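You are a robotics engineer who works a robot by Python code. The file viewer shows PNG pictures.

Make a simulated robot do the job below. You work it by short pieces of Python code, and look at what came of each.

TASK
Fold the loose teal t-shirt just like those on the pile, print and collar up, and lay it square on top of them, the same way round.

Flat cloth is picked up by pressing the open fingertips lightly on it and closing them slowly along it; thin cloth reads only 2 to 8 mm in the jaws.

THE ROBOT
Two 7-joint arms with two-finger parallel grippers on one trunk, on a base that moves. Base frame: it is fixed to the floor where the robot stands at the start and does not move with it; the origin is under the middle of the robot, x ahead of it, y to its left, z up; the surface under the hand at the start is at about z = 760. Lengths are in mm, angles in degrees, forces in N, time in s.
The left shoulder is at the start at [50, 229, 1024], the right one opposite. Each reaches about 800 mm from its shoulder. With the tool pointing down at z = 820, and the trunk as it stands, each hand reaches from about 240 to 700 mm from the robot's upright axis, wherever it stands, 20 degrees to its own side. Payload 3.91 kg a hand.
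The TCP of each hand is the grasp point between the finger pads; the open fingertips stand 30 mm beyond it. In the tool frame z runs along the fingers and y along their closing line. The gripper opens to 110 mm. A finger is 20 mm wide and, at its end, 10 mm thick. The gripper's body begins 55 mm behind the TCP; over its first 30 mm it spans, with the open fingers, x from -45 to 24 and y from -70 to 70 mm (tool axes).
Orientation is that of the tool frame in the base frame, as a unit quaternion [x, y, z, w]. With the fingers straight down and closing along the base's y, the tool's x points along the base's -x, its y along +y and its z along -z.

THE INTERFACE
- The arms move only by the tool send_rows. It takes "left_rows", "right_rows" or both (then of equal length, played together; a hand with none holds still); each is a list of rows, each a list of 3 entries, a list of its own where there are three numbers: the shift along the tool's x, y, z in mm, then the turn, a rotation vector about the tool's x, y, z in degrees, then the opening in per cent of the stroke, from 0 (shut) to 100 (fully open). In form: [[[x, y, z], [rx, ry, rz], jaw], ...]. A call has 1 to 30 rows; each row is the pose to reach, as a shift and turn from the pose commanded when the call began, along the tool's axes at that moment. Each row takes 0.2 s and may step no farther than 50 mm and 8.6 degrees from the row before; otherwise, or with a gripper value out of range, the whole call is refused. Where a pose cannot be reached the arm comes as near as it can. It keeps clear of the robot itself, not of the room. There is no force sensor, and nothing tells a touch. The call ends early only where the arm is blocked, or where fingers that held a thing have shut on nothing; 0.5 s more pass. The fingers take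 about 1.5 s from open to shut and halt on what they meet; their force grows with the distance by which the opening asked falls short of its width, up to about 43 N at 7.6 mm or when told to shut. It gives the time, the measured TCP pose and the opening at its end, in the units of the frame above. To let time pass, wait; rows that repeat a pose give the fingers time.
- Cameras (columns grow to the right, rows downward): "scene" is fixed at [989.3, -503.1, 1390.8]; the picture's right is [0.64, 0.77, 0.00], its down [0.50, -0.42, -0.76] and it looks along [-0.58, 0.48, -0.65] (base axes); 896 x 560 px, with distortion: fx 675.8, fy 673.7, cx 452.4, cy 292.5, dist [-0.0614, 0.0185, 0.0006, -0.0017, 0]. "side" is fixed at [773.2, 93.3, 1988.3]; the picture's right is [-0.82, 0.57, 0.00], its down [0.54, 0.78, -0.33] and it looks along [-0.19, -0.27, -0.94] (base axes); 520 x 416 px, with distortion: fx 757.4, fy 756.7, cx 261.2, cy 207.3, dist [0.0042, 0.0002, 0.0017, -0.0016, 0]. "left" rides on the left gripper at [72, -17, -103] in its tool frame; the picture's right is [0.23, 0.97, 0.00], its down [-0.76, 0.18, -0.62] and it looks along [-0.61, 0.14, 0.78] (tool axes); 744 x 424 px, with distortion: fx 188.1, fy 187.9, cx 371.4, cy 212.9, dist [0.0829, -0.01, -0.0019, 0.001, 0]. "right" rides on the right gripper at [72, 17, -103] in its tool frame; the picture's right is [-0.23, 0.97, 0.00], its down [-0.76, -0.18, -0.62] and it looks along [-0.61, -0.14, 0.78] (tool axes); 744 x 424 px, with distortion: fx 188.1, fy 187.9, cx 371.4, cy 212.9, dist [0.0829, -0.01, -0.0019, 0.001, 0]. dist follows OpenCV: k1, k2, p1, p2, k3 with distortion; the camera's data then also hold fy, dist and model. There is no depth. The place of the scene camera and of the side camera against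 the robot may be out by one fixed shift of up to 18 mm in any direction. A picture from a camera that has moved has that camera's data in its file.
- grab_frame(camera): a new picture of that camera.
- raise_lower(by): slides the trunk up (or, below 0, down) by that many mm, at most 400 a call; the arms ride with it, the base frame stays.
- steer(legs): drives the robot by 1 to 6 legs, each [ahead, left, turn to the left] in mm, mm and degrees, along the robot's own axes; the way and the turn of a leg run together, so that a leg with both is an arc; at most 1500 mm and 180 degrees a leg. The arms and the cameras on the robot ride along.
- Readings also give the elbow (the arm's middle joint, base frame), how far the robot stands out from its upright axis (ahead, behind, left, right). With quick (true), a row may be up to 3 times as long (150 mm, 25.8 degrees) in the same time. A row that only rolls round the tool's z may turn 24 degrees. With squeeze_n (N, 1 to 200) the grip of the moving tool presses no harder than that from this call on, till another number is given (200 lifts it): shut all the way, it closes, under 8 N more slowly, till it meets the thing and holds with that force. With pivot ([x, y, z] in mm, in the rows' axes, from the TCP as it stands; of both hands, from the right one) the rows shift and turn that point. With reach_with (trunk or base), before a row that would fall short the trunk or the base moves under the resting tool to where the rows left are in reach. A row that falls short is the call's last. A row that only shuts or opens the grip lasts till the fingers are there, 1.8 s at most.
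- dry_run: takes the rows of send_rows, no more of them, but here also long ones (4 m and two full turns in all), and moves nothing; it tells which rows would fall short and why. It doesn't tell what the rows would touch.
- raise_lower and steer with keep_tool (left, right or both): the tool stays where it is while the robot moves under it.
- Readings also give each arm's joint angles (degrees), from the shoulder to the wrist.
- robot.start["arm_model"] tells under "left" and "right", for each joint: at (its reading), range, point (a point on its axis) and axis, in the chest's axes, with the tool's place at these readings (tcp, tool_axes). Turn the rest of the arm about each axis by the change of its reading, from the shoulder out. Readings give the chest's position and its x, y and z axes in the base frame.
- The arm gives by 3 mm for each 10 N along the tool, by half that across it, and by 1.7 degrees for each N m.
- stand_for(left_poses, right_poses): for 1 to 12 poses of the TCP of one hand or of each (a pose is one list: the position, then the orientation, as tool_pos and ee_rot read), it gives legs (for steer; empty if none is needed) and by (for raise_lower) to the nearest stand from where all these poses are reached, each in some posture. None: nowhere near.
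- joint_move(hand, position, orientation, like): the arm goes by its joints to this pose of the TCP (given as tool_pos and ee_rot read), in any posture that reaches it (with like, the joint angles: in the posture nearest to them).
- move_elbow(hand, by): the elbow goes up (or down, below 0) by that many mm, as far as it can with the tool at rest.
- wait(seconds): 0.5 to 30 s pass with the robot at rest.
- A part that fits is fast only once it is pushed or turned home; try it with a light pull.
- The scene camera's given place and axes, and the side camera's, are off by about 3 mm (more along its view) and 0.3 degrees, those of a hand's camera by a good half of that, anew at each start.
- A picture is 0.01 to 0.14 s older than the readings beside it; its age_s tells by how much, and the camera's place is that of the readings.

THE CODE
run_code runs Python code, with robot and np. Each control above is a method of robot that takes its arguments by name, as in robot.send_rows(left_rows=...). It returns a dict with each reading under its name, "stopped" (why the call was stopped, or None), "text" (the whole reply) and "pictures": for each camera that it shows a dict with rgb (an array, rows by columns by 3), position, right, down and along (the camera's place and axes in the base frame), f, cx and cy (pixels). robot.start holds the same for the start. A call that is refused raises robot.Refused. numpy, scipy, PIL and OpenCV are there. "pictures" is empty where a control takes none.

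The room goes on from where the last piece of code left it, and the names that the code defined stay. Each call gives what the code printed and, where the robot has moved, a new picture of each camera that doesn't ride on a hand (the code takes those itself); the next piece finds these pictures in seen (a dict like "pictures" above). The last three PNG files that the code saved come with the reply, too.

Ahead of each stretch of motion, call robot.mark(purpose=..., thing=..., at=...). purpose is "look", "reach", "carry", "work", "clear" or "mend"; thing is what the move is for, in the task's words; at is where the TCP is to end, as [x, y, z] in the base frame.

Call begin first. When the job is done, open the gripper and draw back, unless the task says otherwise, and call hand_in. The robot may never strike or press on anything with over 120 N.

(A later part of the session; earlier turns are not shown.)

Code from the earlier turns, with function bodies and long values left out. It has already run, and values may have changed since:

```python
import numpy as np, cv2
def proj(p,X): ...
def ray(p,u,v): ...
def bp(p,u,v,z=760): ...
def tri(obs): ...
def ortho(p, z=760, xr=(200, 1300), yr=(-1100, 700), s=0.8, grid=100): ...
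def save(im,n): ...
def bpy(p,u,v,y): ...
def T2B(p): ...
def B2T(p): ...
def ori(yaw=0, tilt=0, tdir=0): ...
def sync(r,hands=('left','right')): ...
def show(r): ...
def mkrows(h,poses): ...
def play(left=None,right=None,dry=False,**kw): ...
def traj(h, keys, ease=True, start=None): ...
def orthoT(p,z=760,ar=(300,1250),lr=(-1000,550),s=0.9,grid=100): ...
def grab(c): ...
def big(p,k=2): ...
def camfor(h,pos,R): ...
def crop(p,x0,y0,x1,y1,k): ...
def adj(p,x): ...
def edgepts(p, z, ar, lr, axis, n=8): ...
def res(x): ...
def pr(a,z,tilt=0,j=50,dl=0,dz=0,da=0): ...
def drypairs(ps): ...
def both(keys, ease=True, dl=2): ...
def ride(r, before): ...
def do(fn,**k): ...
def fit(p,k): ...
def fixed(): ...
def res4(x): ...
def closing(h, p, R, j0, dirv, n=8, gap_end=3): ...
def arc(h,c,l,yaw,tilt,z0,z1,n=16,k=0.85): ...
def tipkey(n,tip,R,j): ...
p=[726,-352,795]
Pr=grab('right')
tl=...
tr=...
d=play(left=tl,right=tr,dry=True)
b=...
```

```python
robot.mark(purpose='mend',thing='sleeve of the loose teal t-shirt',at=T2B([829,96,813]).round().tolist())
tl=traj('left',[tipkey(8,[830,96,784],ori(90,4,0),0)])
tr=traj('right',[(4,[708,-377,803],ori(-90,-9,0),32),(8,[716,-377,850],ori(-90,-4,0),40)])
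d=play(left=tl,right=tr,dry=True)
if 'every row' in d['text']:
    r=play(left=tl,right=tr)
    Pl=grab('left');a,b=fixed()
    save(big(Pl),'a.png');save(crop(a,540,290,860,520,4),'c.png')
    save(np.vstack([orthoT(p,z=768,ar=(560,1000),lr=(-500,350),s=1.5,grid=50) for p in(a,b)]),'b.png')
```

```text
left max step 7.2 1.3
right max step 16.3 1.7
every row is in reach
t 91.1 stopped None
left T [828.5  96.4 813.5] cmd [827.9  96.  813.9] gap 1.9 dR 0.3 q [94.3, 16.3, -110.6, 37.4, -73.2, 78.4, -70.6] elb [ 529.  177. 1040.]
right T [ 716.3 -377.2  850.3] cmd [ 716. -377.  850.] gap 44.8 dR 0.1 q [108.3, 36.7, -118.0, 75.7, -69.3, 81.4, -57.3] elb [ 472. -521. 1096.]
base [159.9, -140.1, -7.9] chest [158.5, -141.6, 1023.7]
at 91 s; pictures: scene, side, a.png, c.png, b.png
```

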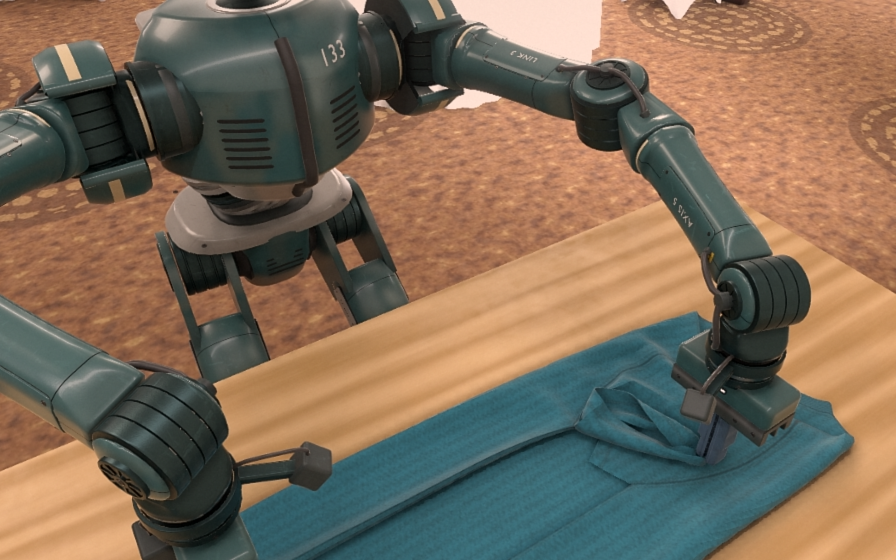

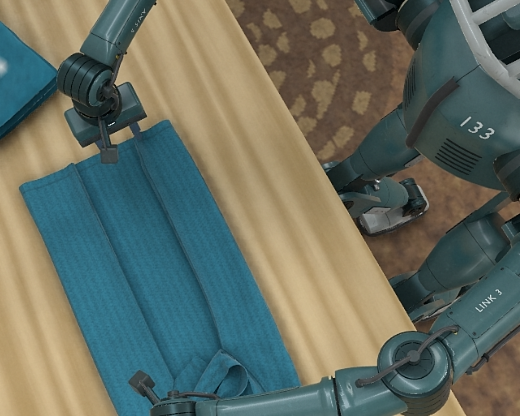

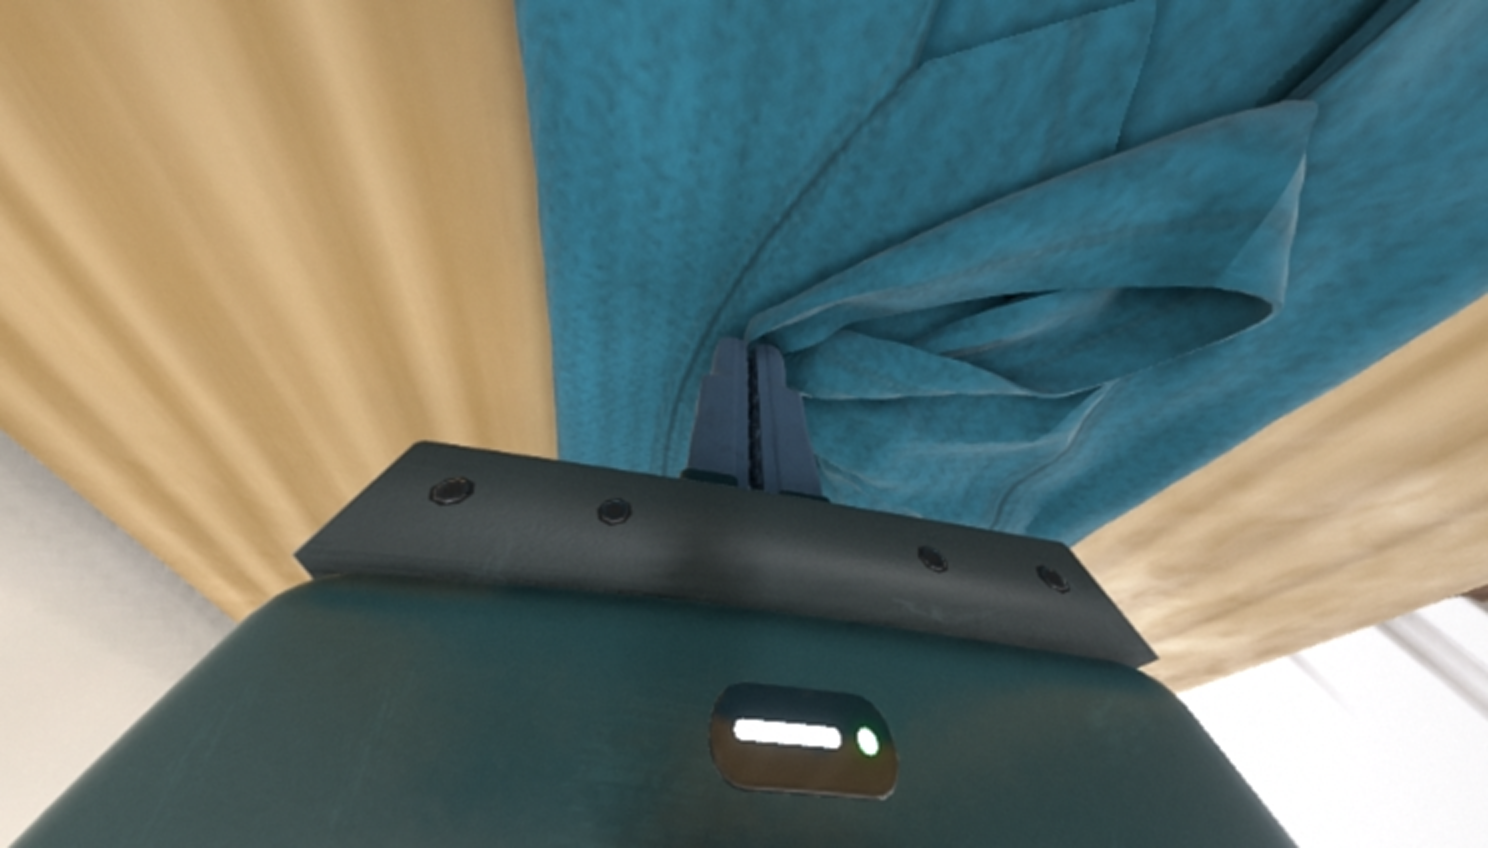

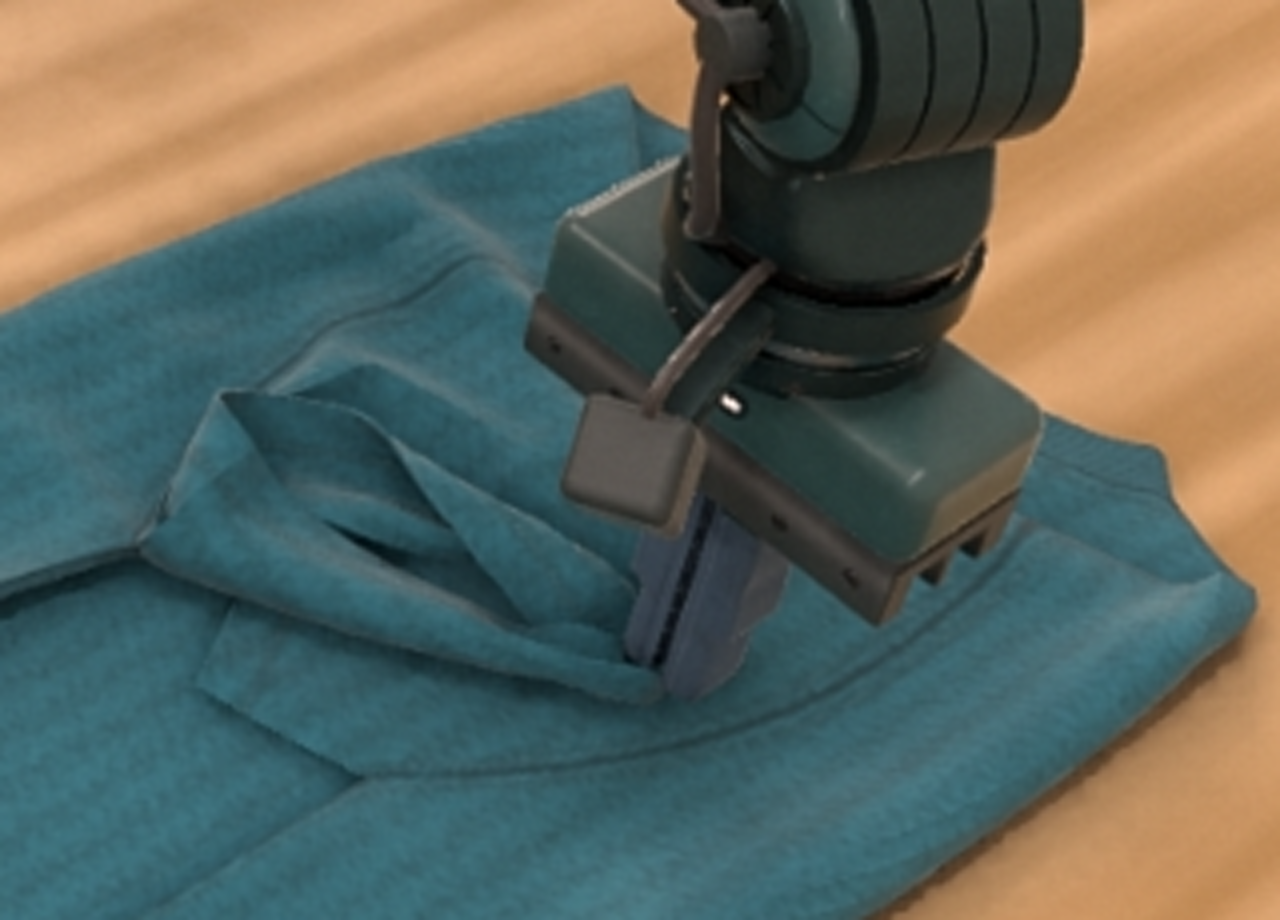

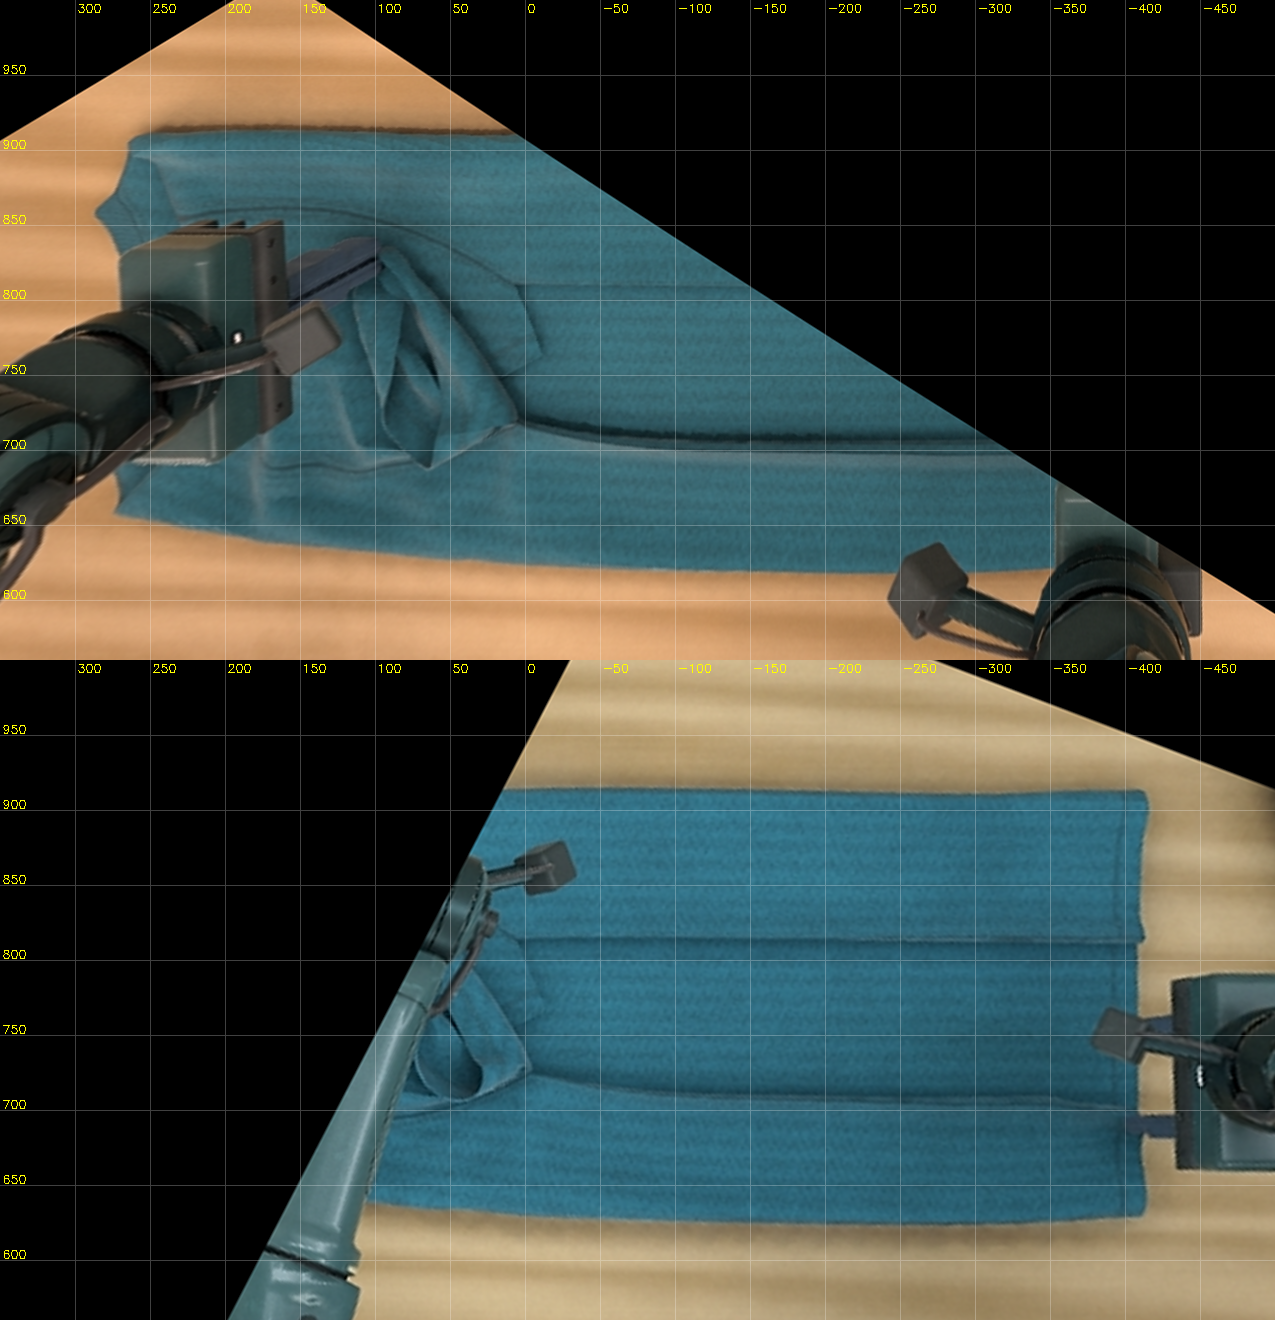

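```python
robot.mark(purpose='clear',thing='sleeve of the loose teal t-shirt',at=T2B([790,130,890]).round().tolist())
tl=traj('left',[tipkey(4,[812,122,784],ori(90,2,0),0),tipkey(8,[828,122,787],ori(90,4,0),32),tipkey(11,[822,124,825],ori(90,4,0),36),(15,[775,135,895],ori(90,0,0),36)])
r=play(left=tl)
Pl=grab('left');a,b=fixed();P8l=Pl;S8=(a,b)
save(crop(Pl,300,0,620,230,4),'a.png');save(crop(a,540,290,860,520,4),'c.png')
save(np.hstack([orthoT(p,z=782,ar=(610,930),lr=(-20,300),s=2.4,grid=50) for p in(Pl,a)]),'b.png')
```

```text
left max step 20.4 1.4
t 94.6 stopped None
left T [775.2 135.5 894.9] cmd [775. 135. 895.] gap 38.7 dR 0.3 q [105.5, 30.3, -109.4, 58.0, -72.5, 87.6, -64.7] elb [ 496.  248. 1092.]
right T [ 716.3 -377.2  849.8] cmd [ 716. -377.  850.] gap 44.8 dR 0.1 q [108.2, 36.7, -118.0, 75.7, -69.2, 81.4, -57.3] elb [ 472. -521. 1096.]
base [159.9, -140.2, -7.9] chest [158.6, -141.6, 1023.7]
at 95 s; pictures: scene, side, a.png, c.png, b.png
```

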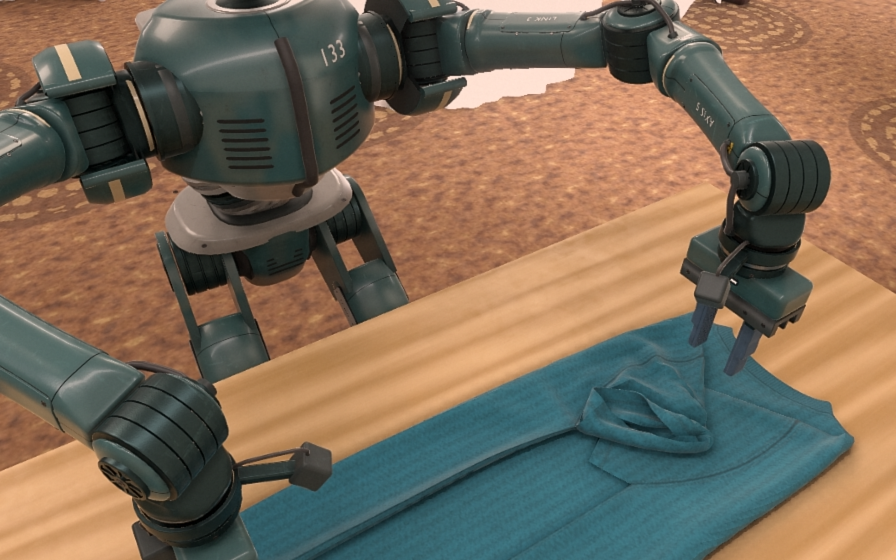

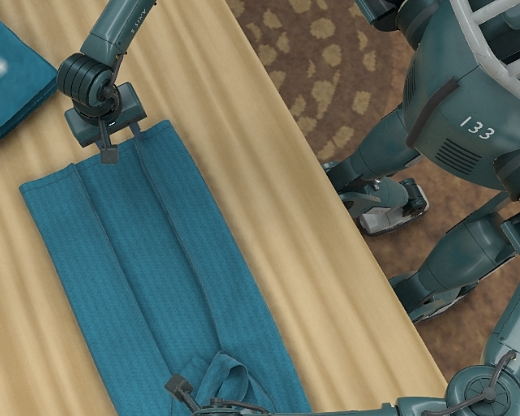

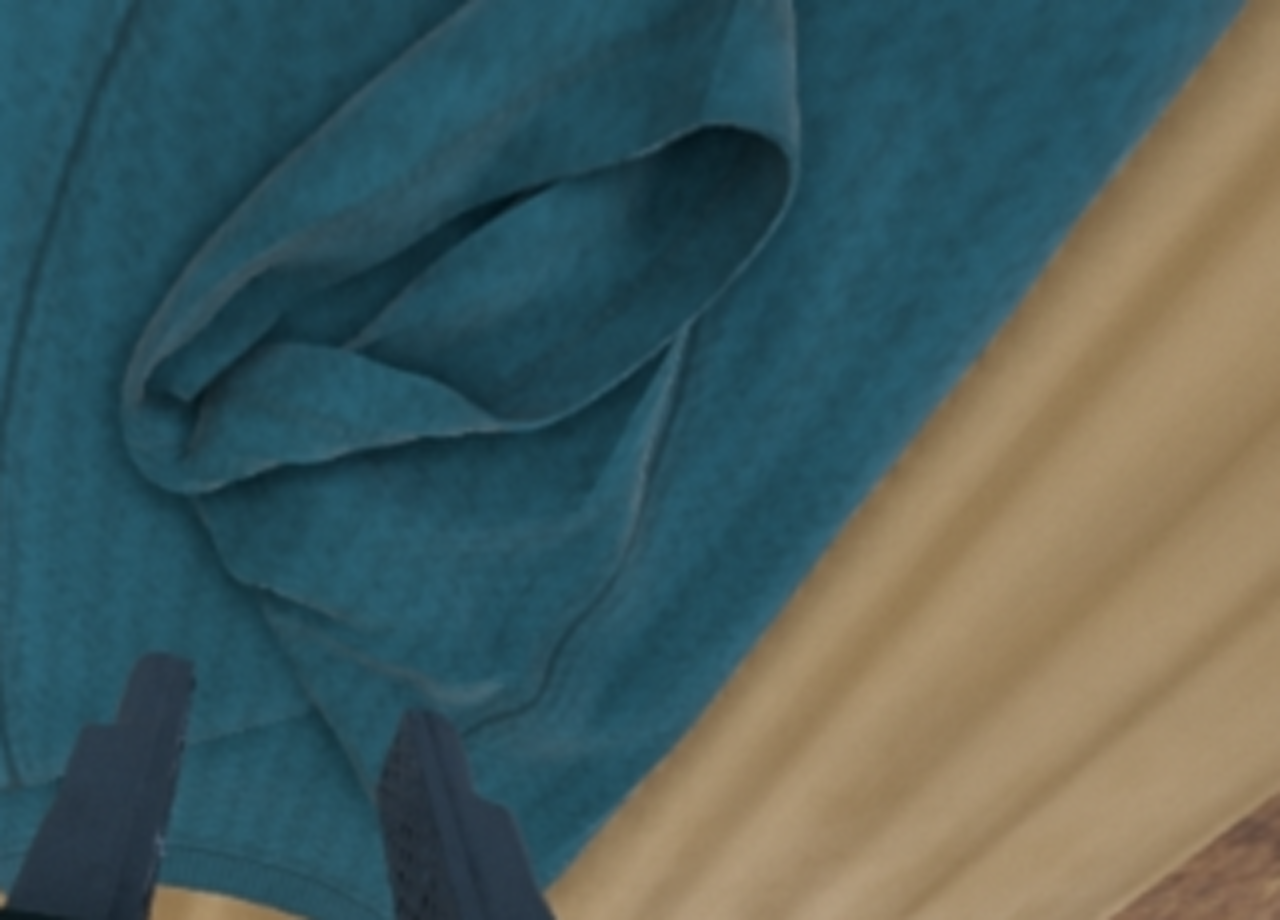

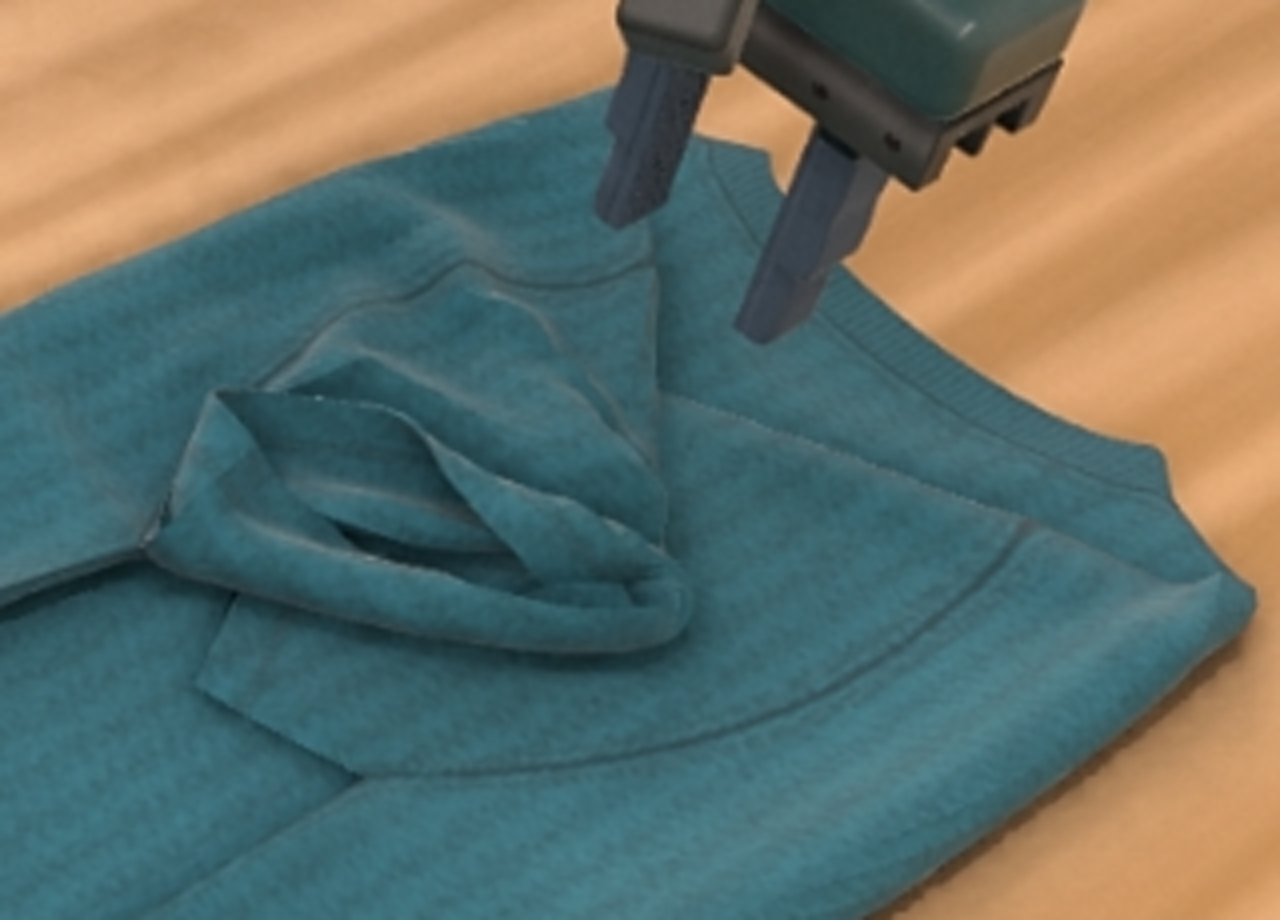

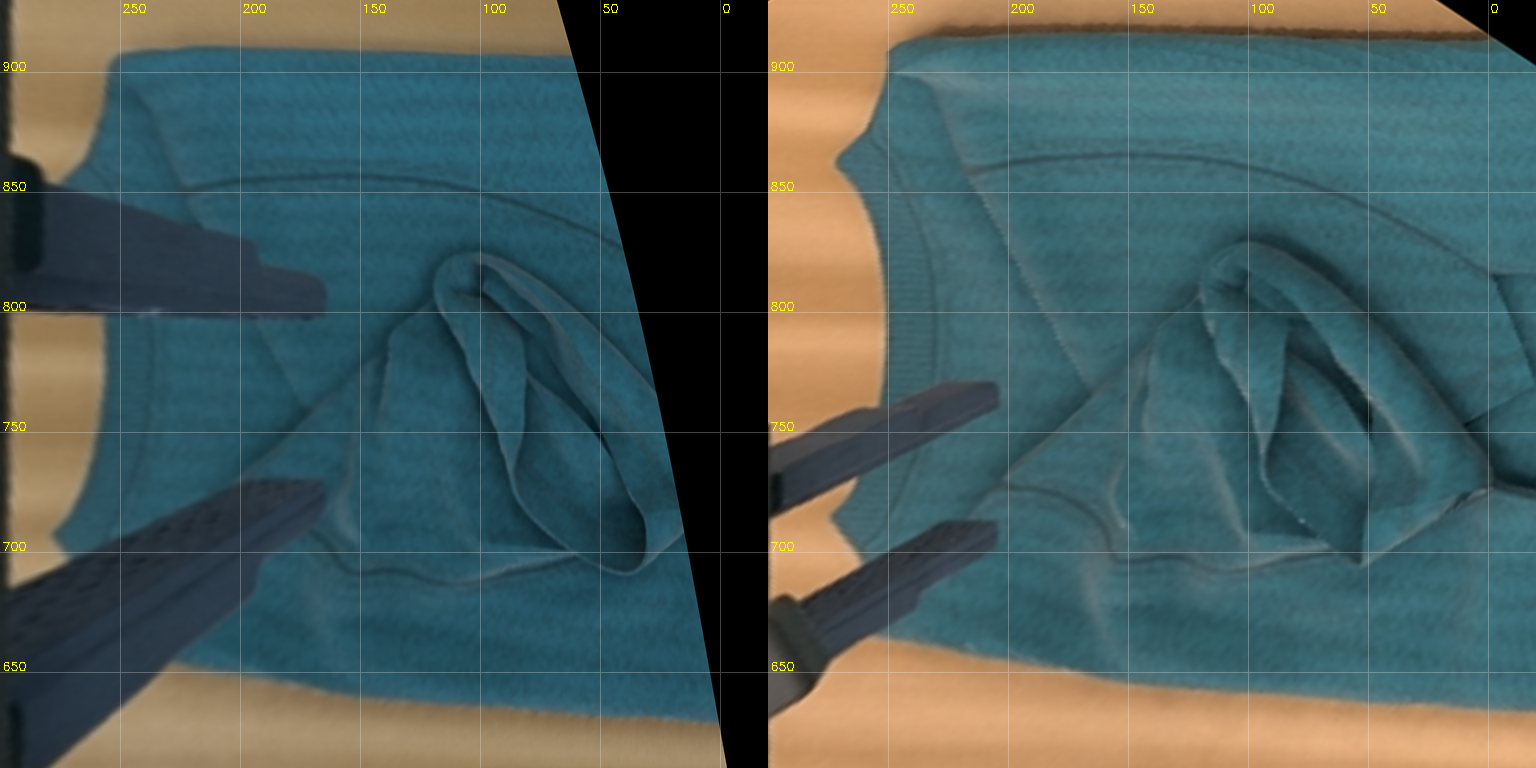

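```python
pts={'kink':((428,442),(500,428)),'corner':((217,392),(790,170)),'tip':((635,598),(190,402)),'backrim':((345,540),(555,183)),'liptop':((525,590),(300,342)),'shoulderpt':((655,262),(378,800)),'topseam':((660,470),(255,588))}
for k,(s_,l_) in pts.items():
    X,e=tri([(a,540+s_[0]/4-.4,290+s_[1]/4-.4),(Pl,300+l_[0]/4-.4,l_[1]/4-.4)]);print(k,B2T(X).round(),e)
save(np.hstack([orthoT(p,z=795,ar=(660,860),lr=(-40,160),s=2.6,grid=25) for p in(Pl,a,b)]),'b.png')
```

```text
kink [739.  89. 786.] [5.6, 5.6]
corner [707.  38. 805.] [2.0, 2.0]
tip [811. 102. 779.] [2.9, 2.9]
backrim [747.  48. 781.] [8.0, 8.0]
liptop [788.  85. 770.] [3.6, 3.6]
shoulderpt [731. 198. 787.] [1.4, 1.4]
topseam [786. 140. 782.] [1.9, 1.9]
at 95 s; pictures: b.png
```

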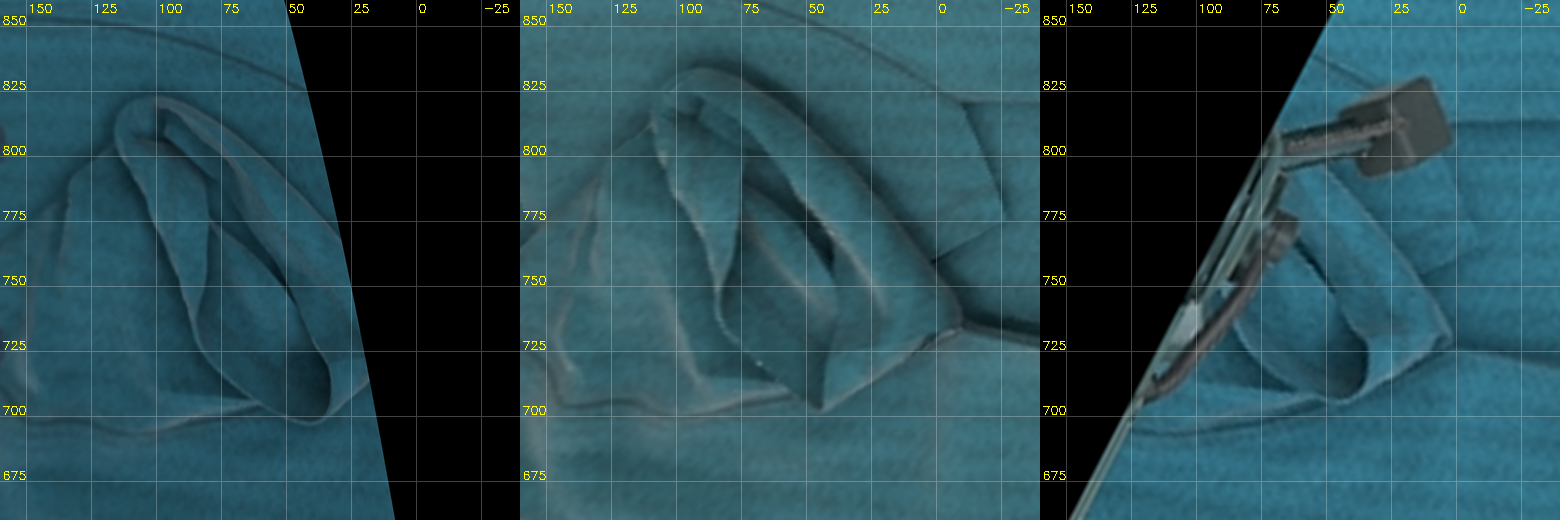

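```python
robot.mark(purpose='mend',thing='sleeve of the loose teal t-shirt',at=T2B([800,20,813]).round().tolist())
R=ori(131)
tl=traj('left',[(5,[730,108,850],ori(122),52),(9,[727,104,816],R,55),(17,[800,20,812],R,55),(22,[790,60,880],R,45)])
d=play(left=tl,dry=True)
if 'every row' in d['text']:
    r=play(left=tl)
    Pl=grab('left');a,b=fixed()
    save(big(Pl),'a.png');save(crop(a,540,290,860,520,4),'c.png')
```

```text
left max step 23.5 8.7
every row is in reach
Traceback (most recent call last):
  File "code44", line 7, in <module>
    r=play(left=tl)
  File "code5", line 33, in play
    r=robot.send_rows(**a,**kw)
Refused: row 3 steps farther than a row can; nothing moved
at 95 s; pictures: scene, side
```

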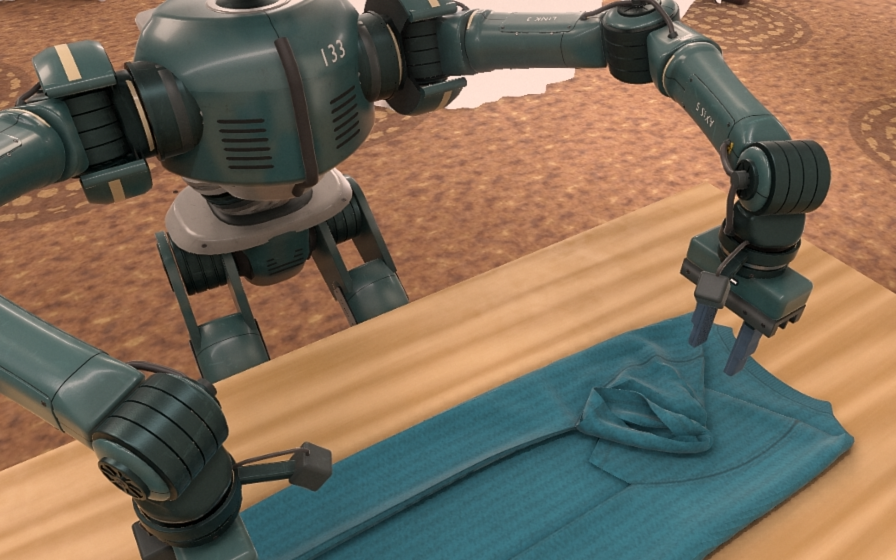

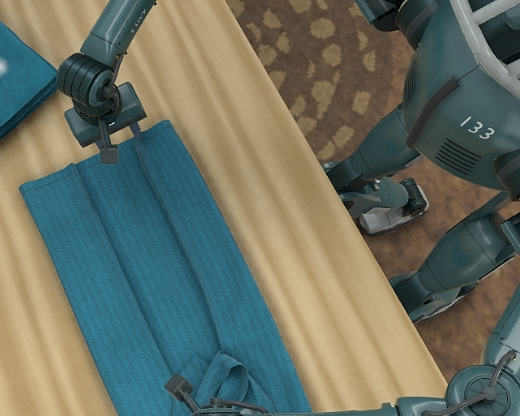

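```python
tl=traj('left',[(6,[730,108,850],ori(122),52),(10,[727,104,816],R,55),(18,[800,20,812],R,55),(23,[790,60,880],R,45)])
r=play(left=tl)
Pl=grab('left');a,b=fixed()
save(big(Pl),'a.png');save(crop(a,540,290,860,520,4),'c.png')
```

```text
left max step 23.5 7.3
t 99.6 stopped None
left T [790.7  60.4 879.7] cmd [790.  60. 880.] gap 49.9 dR 0.3 q [104.2, 18.7, -113.0, 51.1, -67.9, 84.5, -20.3] elb [ 519.  190. 1090.]
right T [ 716.2 -377.1  850. ] cmd [ 716. -377.  850.] gap 44.8 dR 0.1 q [108.3, 36.7, -118.0, 75.7, -69.2, 81.4, -57.3] elb [ 472. -521. 1096.]
base [159.9, -140.2, -7.9] chest [158.6, -141.6, 1023.6]
at 100 s; pictures: scene, side, a.png, c.png
```

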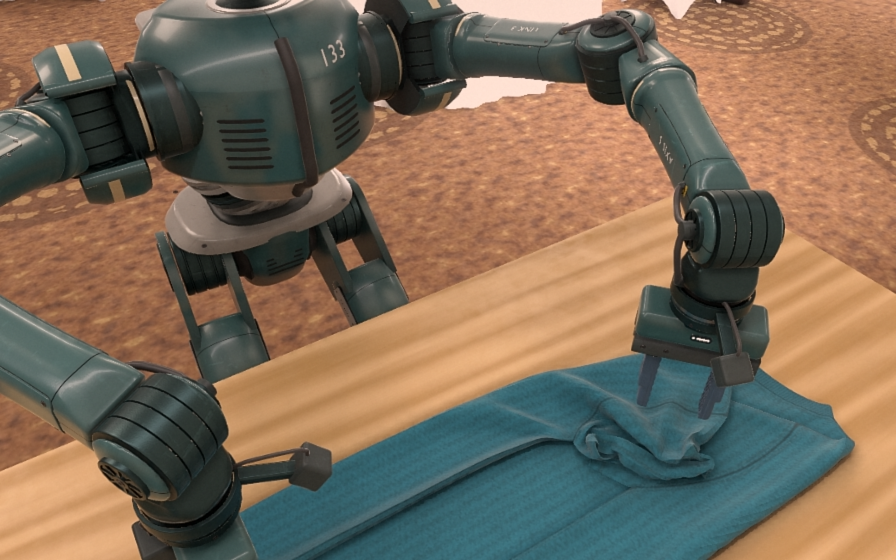

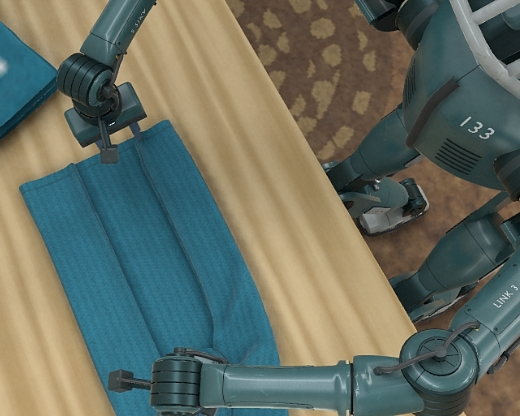

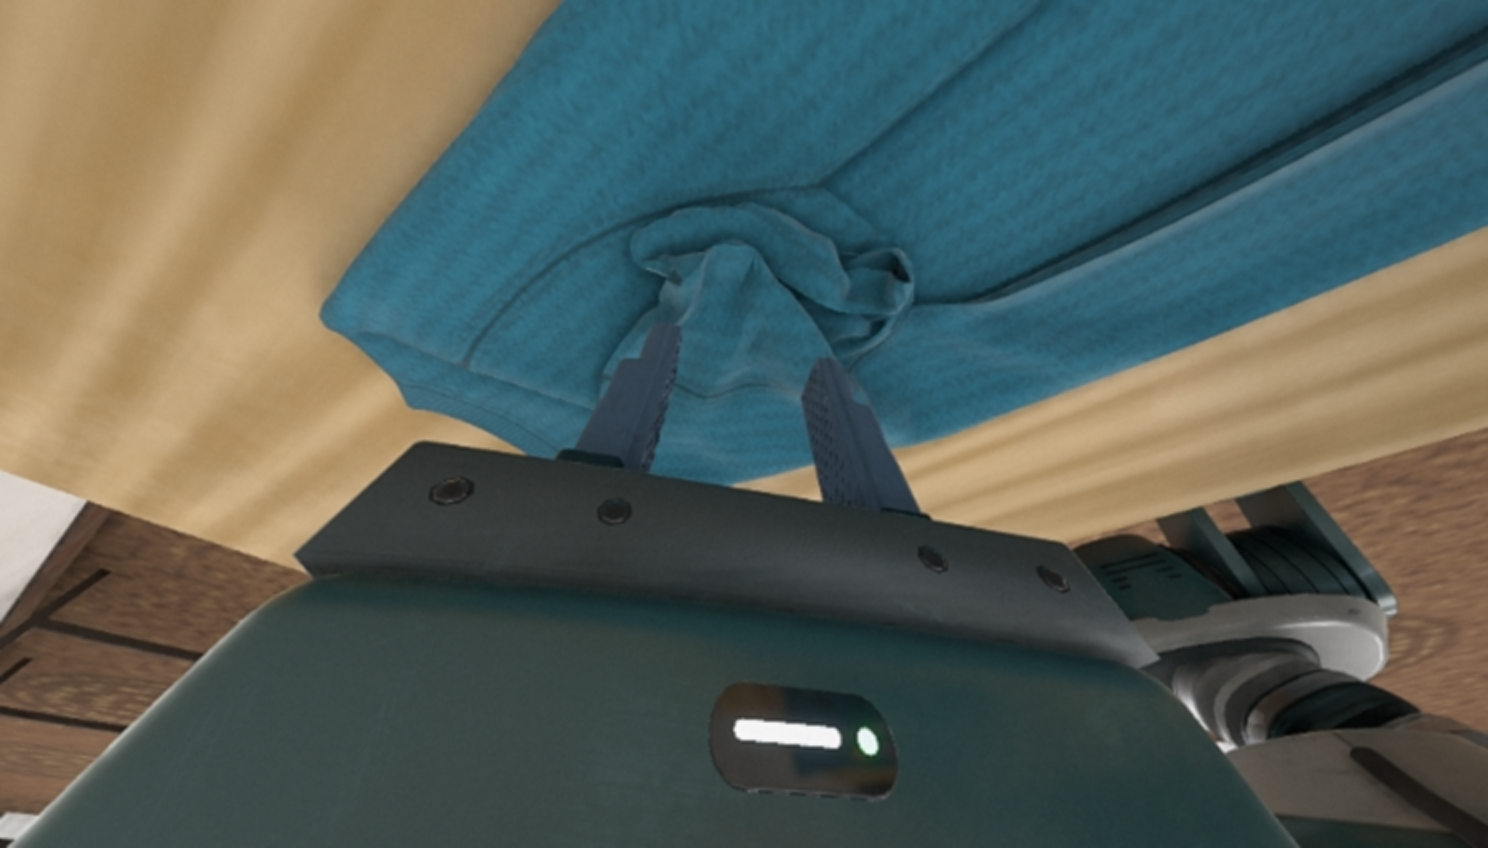

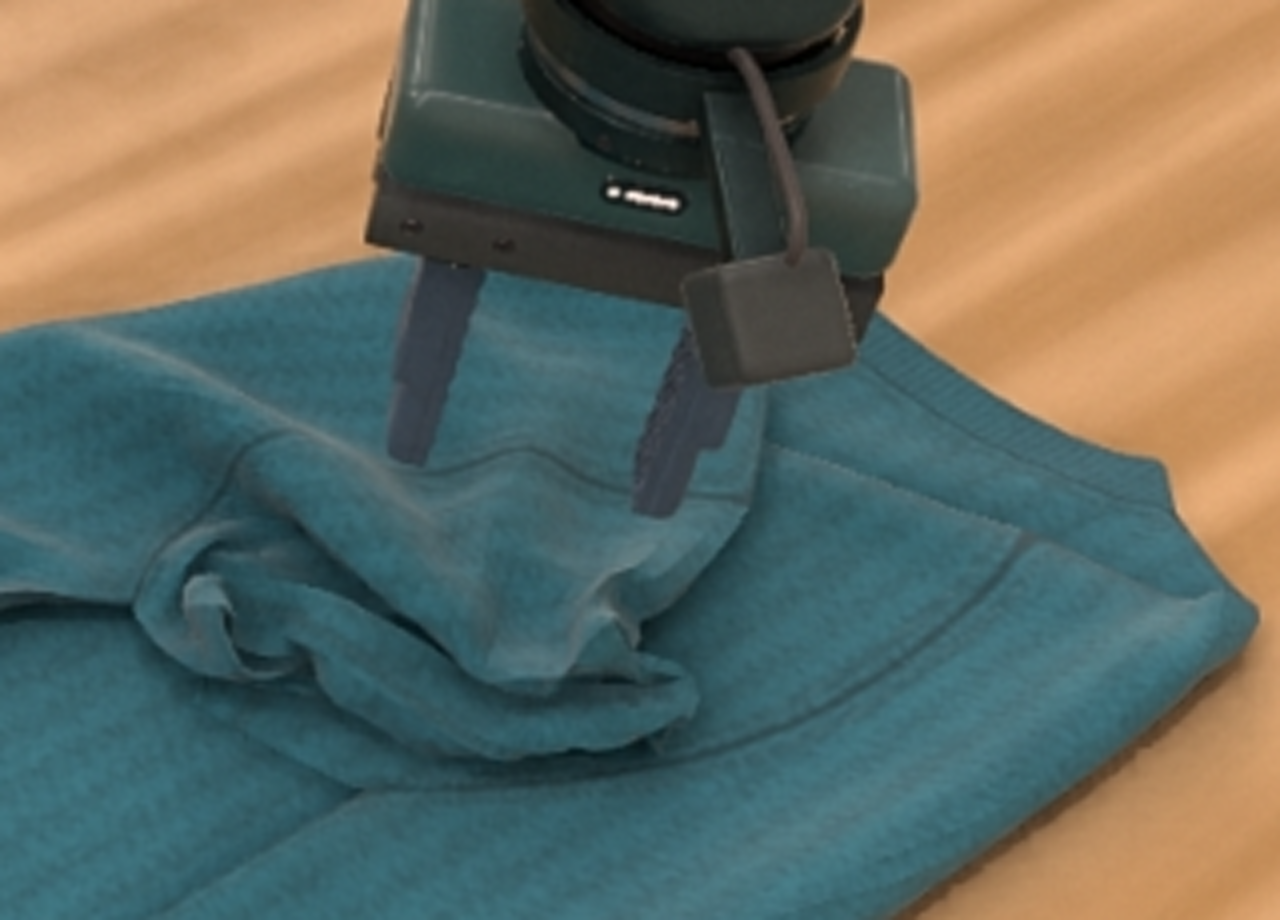

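```python
P9l=Pl
save(np.hstack([orthoT(p,z=780,ar=(610,930),lr=(-60,300),s=2.1,grid=50) for p in(Pl,a)]),'b.png')
save(crop(Pl,270,80,480,250,6),'a.png')
Pr=grab('right')
save(np.hstack([orthoT(Pr,z=768,ar=(590,940),lr=(-450,-250),s=2.5,grid=50),orthoT(b,z=768,ar=(590,940),lr=(-450,0),s=2.5,grid=50)]),'c.png')
```

```text
at 100 s; pictures: b.png, a.png, c.png
```

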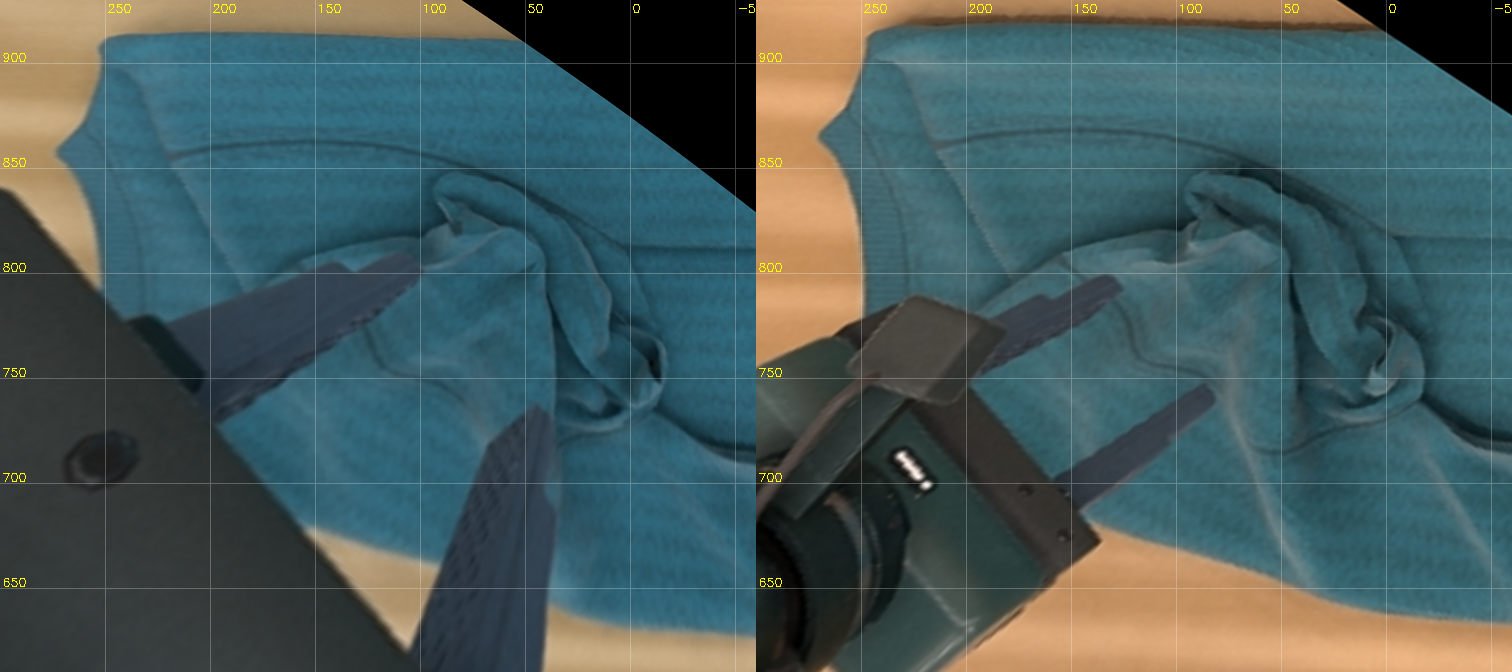

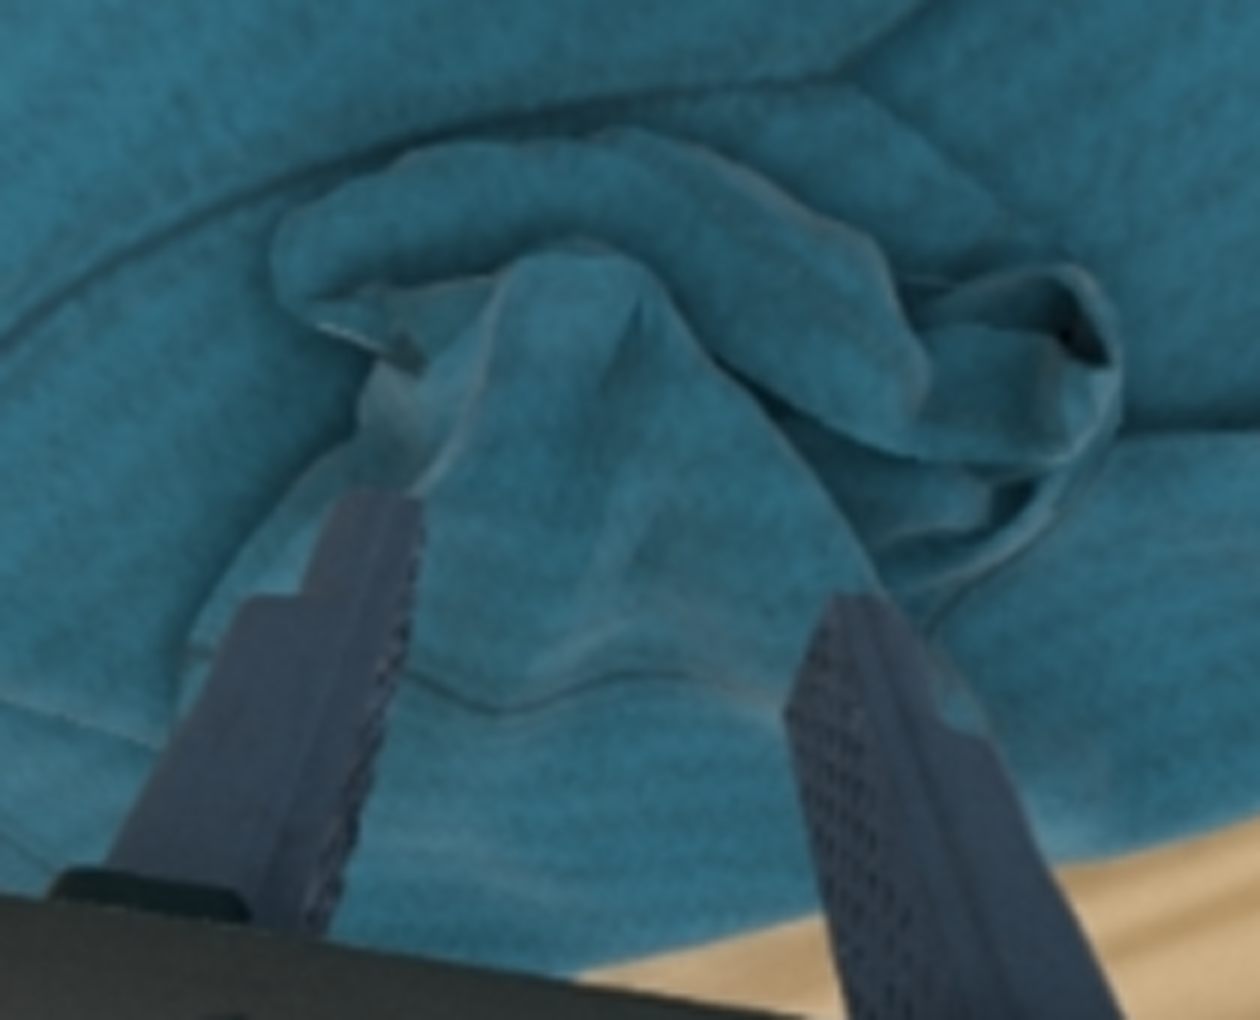

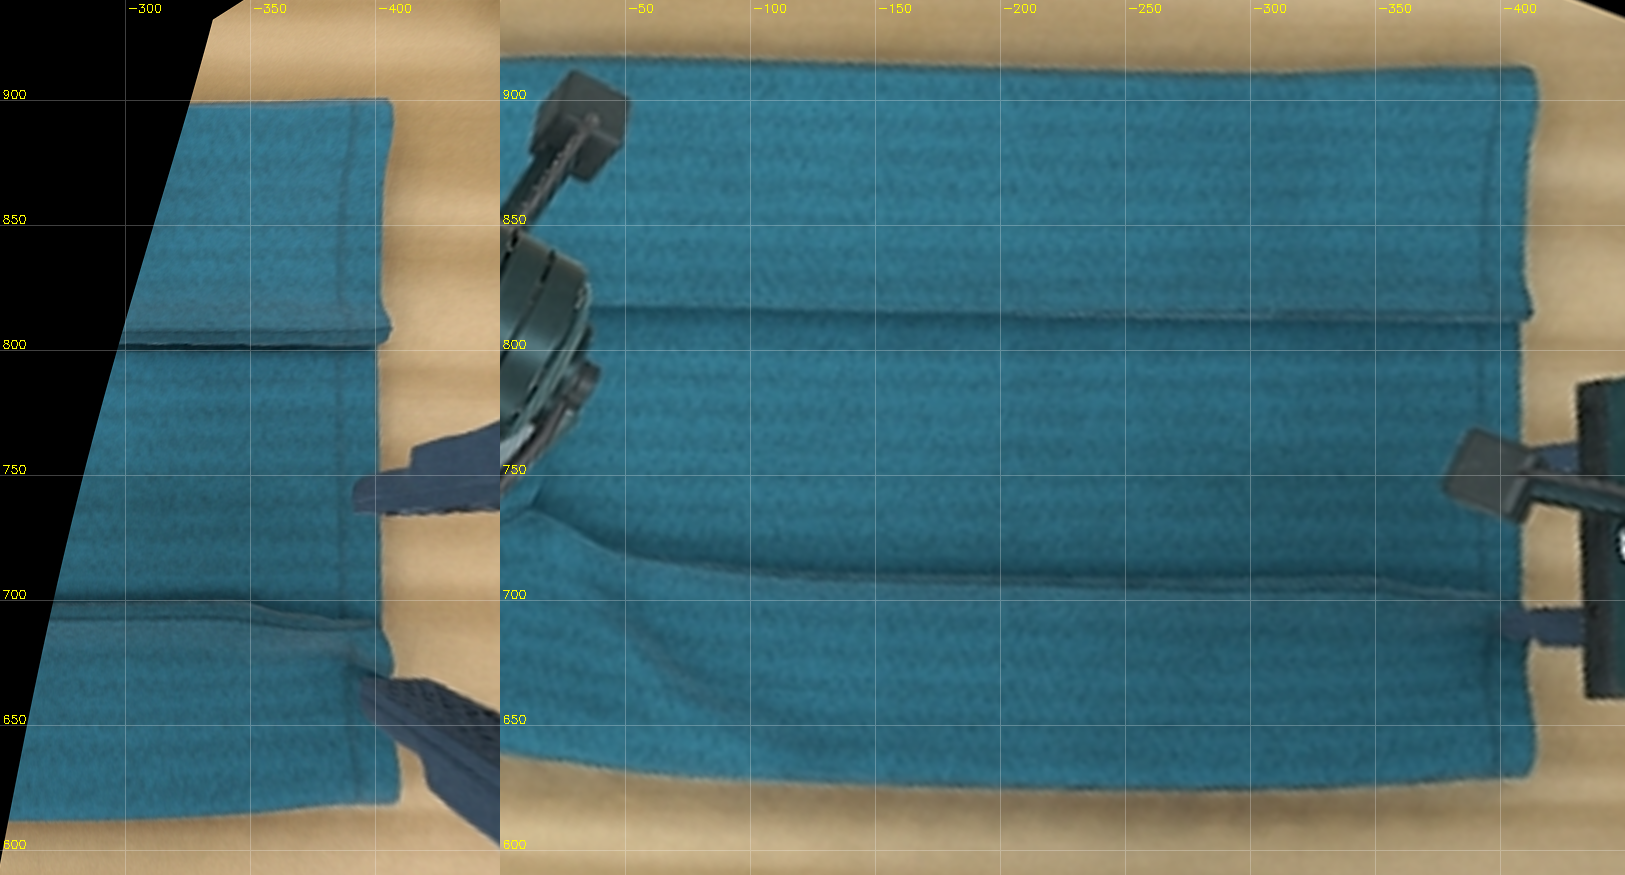

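```python
robot.mark(purpose='mend',thing='sleeve of the loose teal t-shirt',at=T2B([837,80,807]).round().tolist())
R=ori(95,6,0)
tl=traj('left',[tipkey(7,[838,79,818],R,23),tipkey(11,[839,80,777],R,22)])
d=play(left=tl,dry=True)
if 'every row' in d['text']:
    r=play(left=tl)
    Pl=grab('left');a,b=fixed()
    save(crop(Pl,270,40,530,240,5),'a.png');save(crop(a,540,290,860,520,4),'c.png')
```

```text
left max step 13.7 7.8
every row is in reach
t 102.3 stopped None
left T [836.3  80.2 807.8] cmd [835.9  80.  806.8] gap 24.3 dR 0.3 q [93.6, 14.4, -110.6, 36.5, -74.0, 75.8, -64.0] elb [ 531.  166. 1036.]
right T [ 716.1 -377.2  850.1] cmd [ 716. -377.  850.] gap 44.8 dR 0.1 q [108.3, 36.7, -118.0, 75.7, -69.2, 81.4, -57.3] elb [ 472. -521. 1096.]
base [159.8, -140.2, -7.9] chest [158.3, -141.6, 1023.6]
at 102 s; pictures: scene, side, a.png, c.png
```

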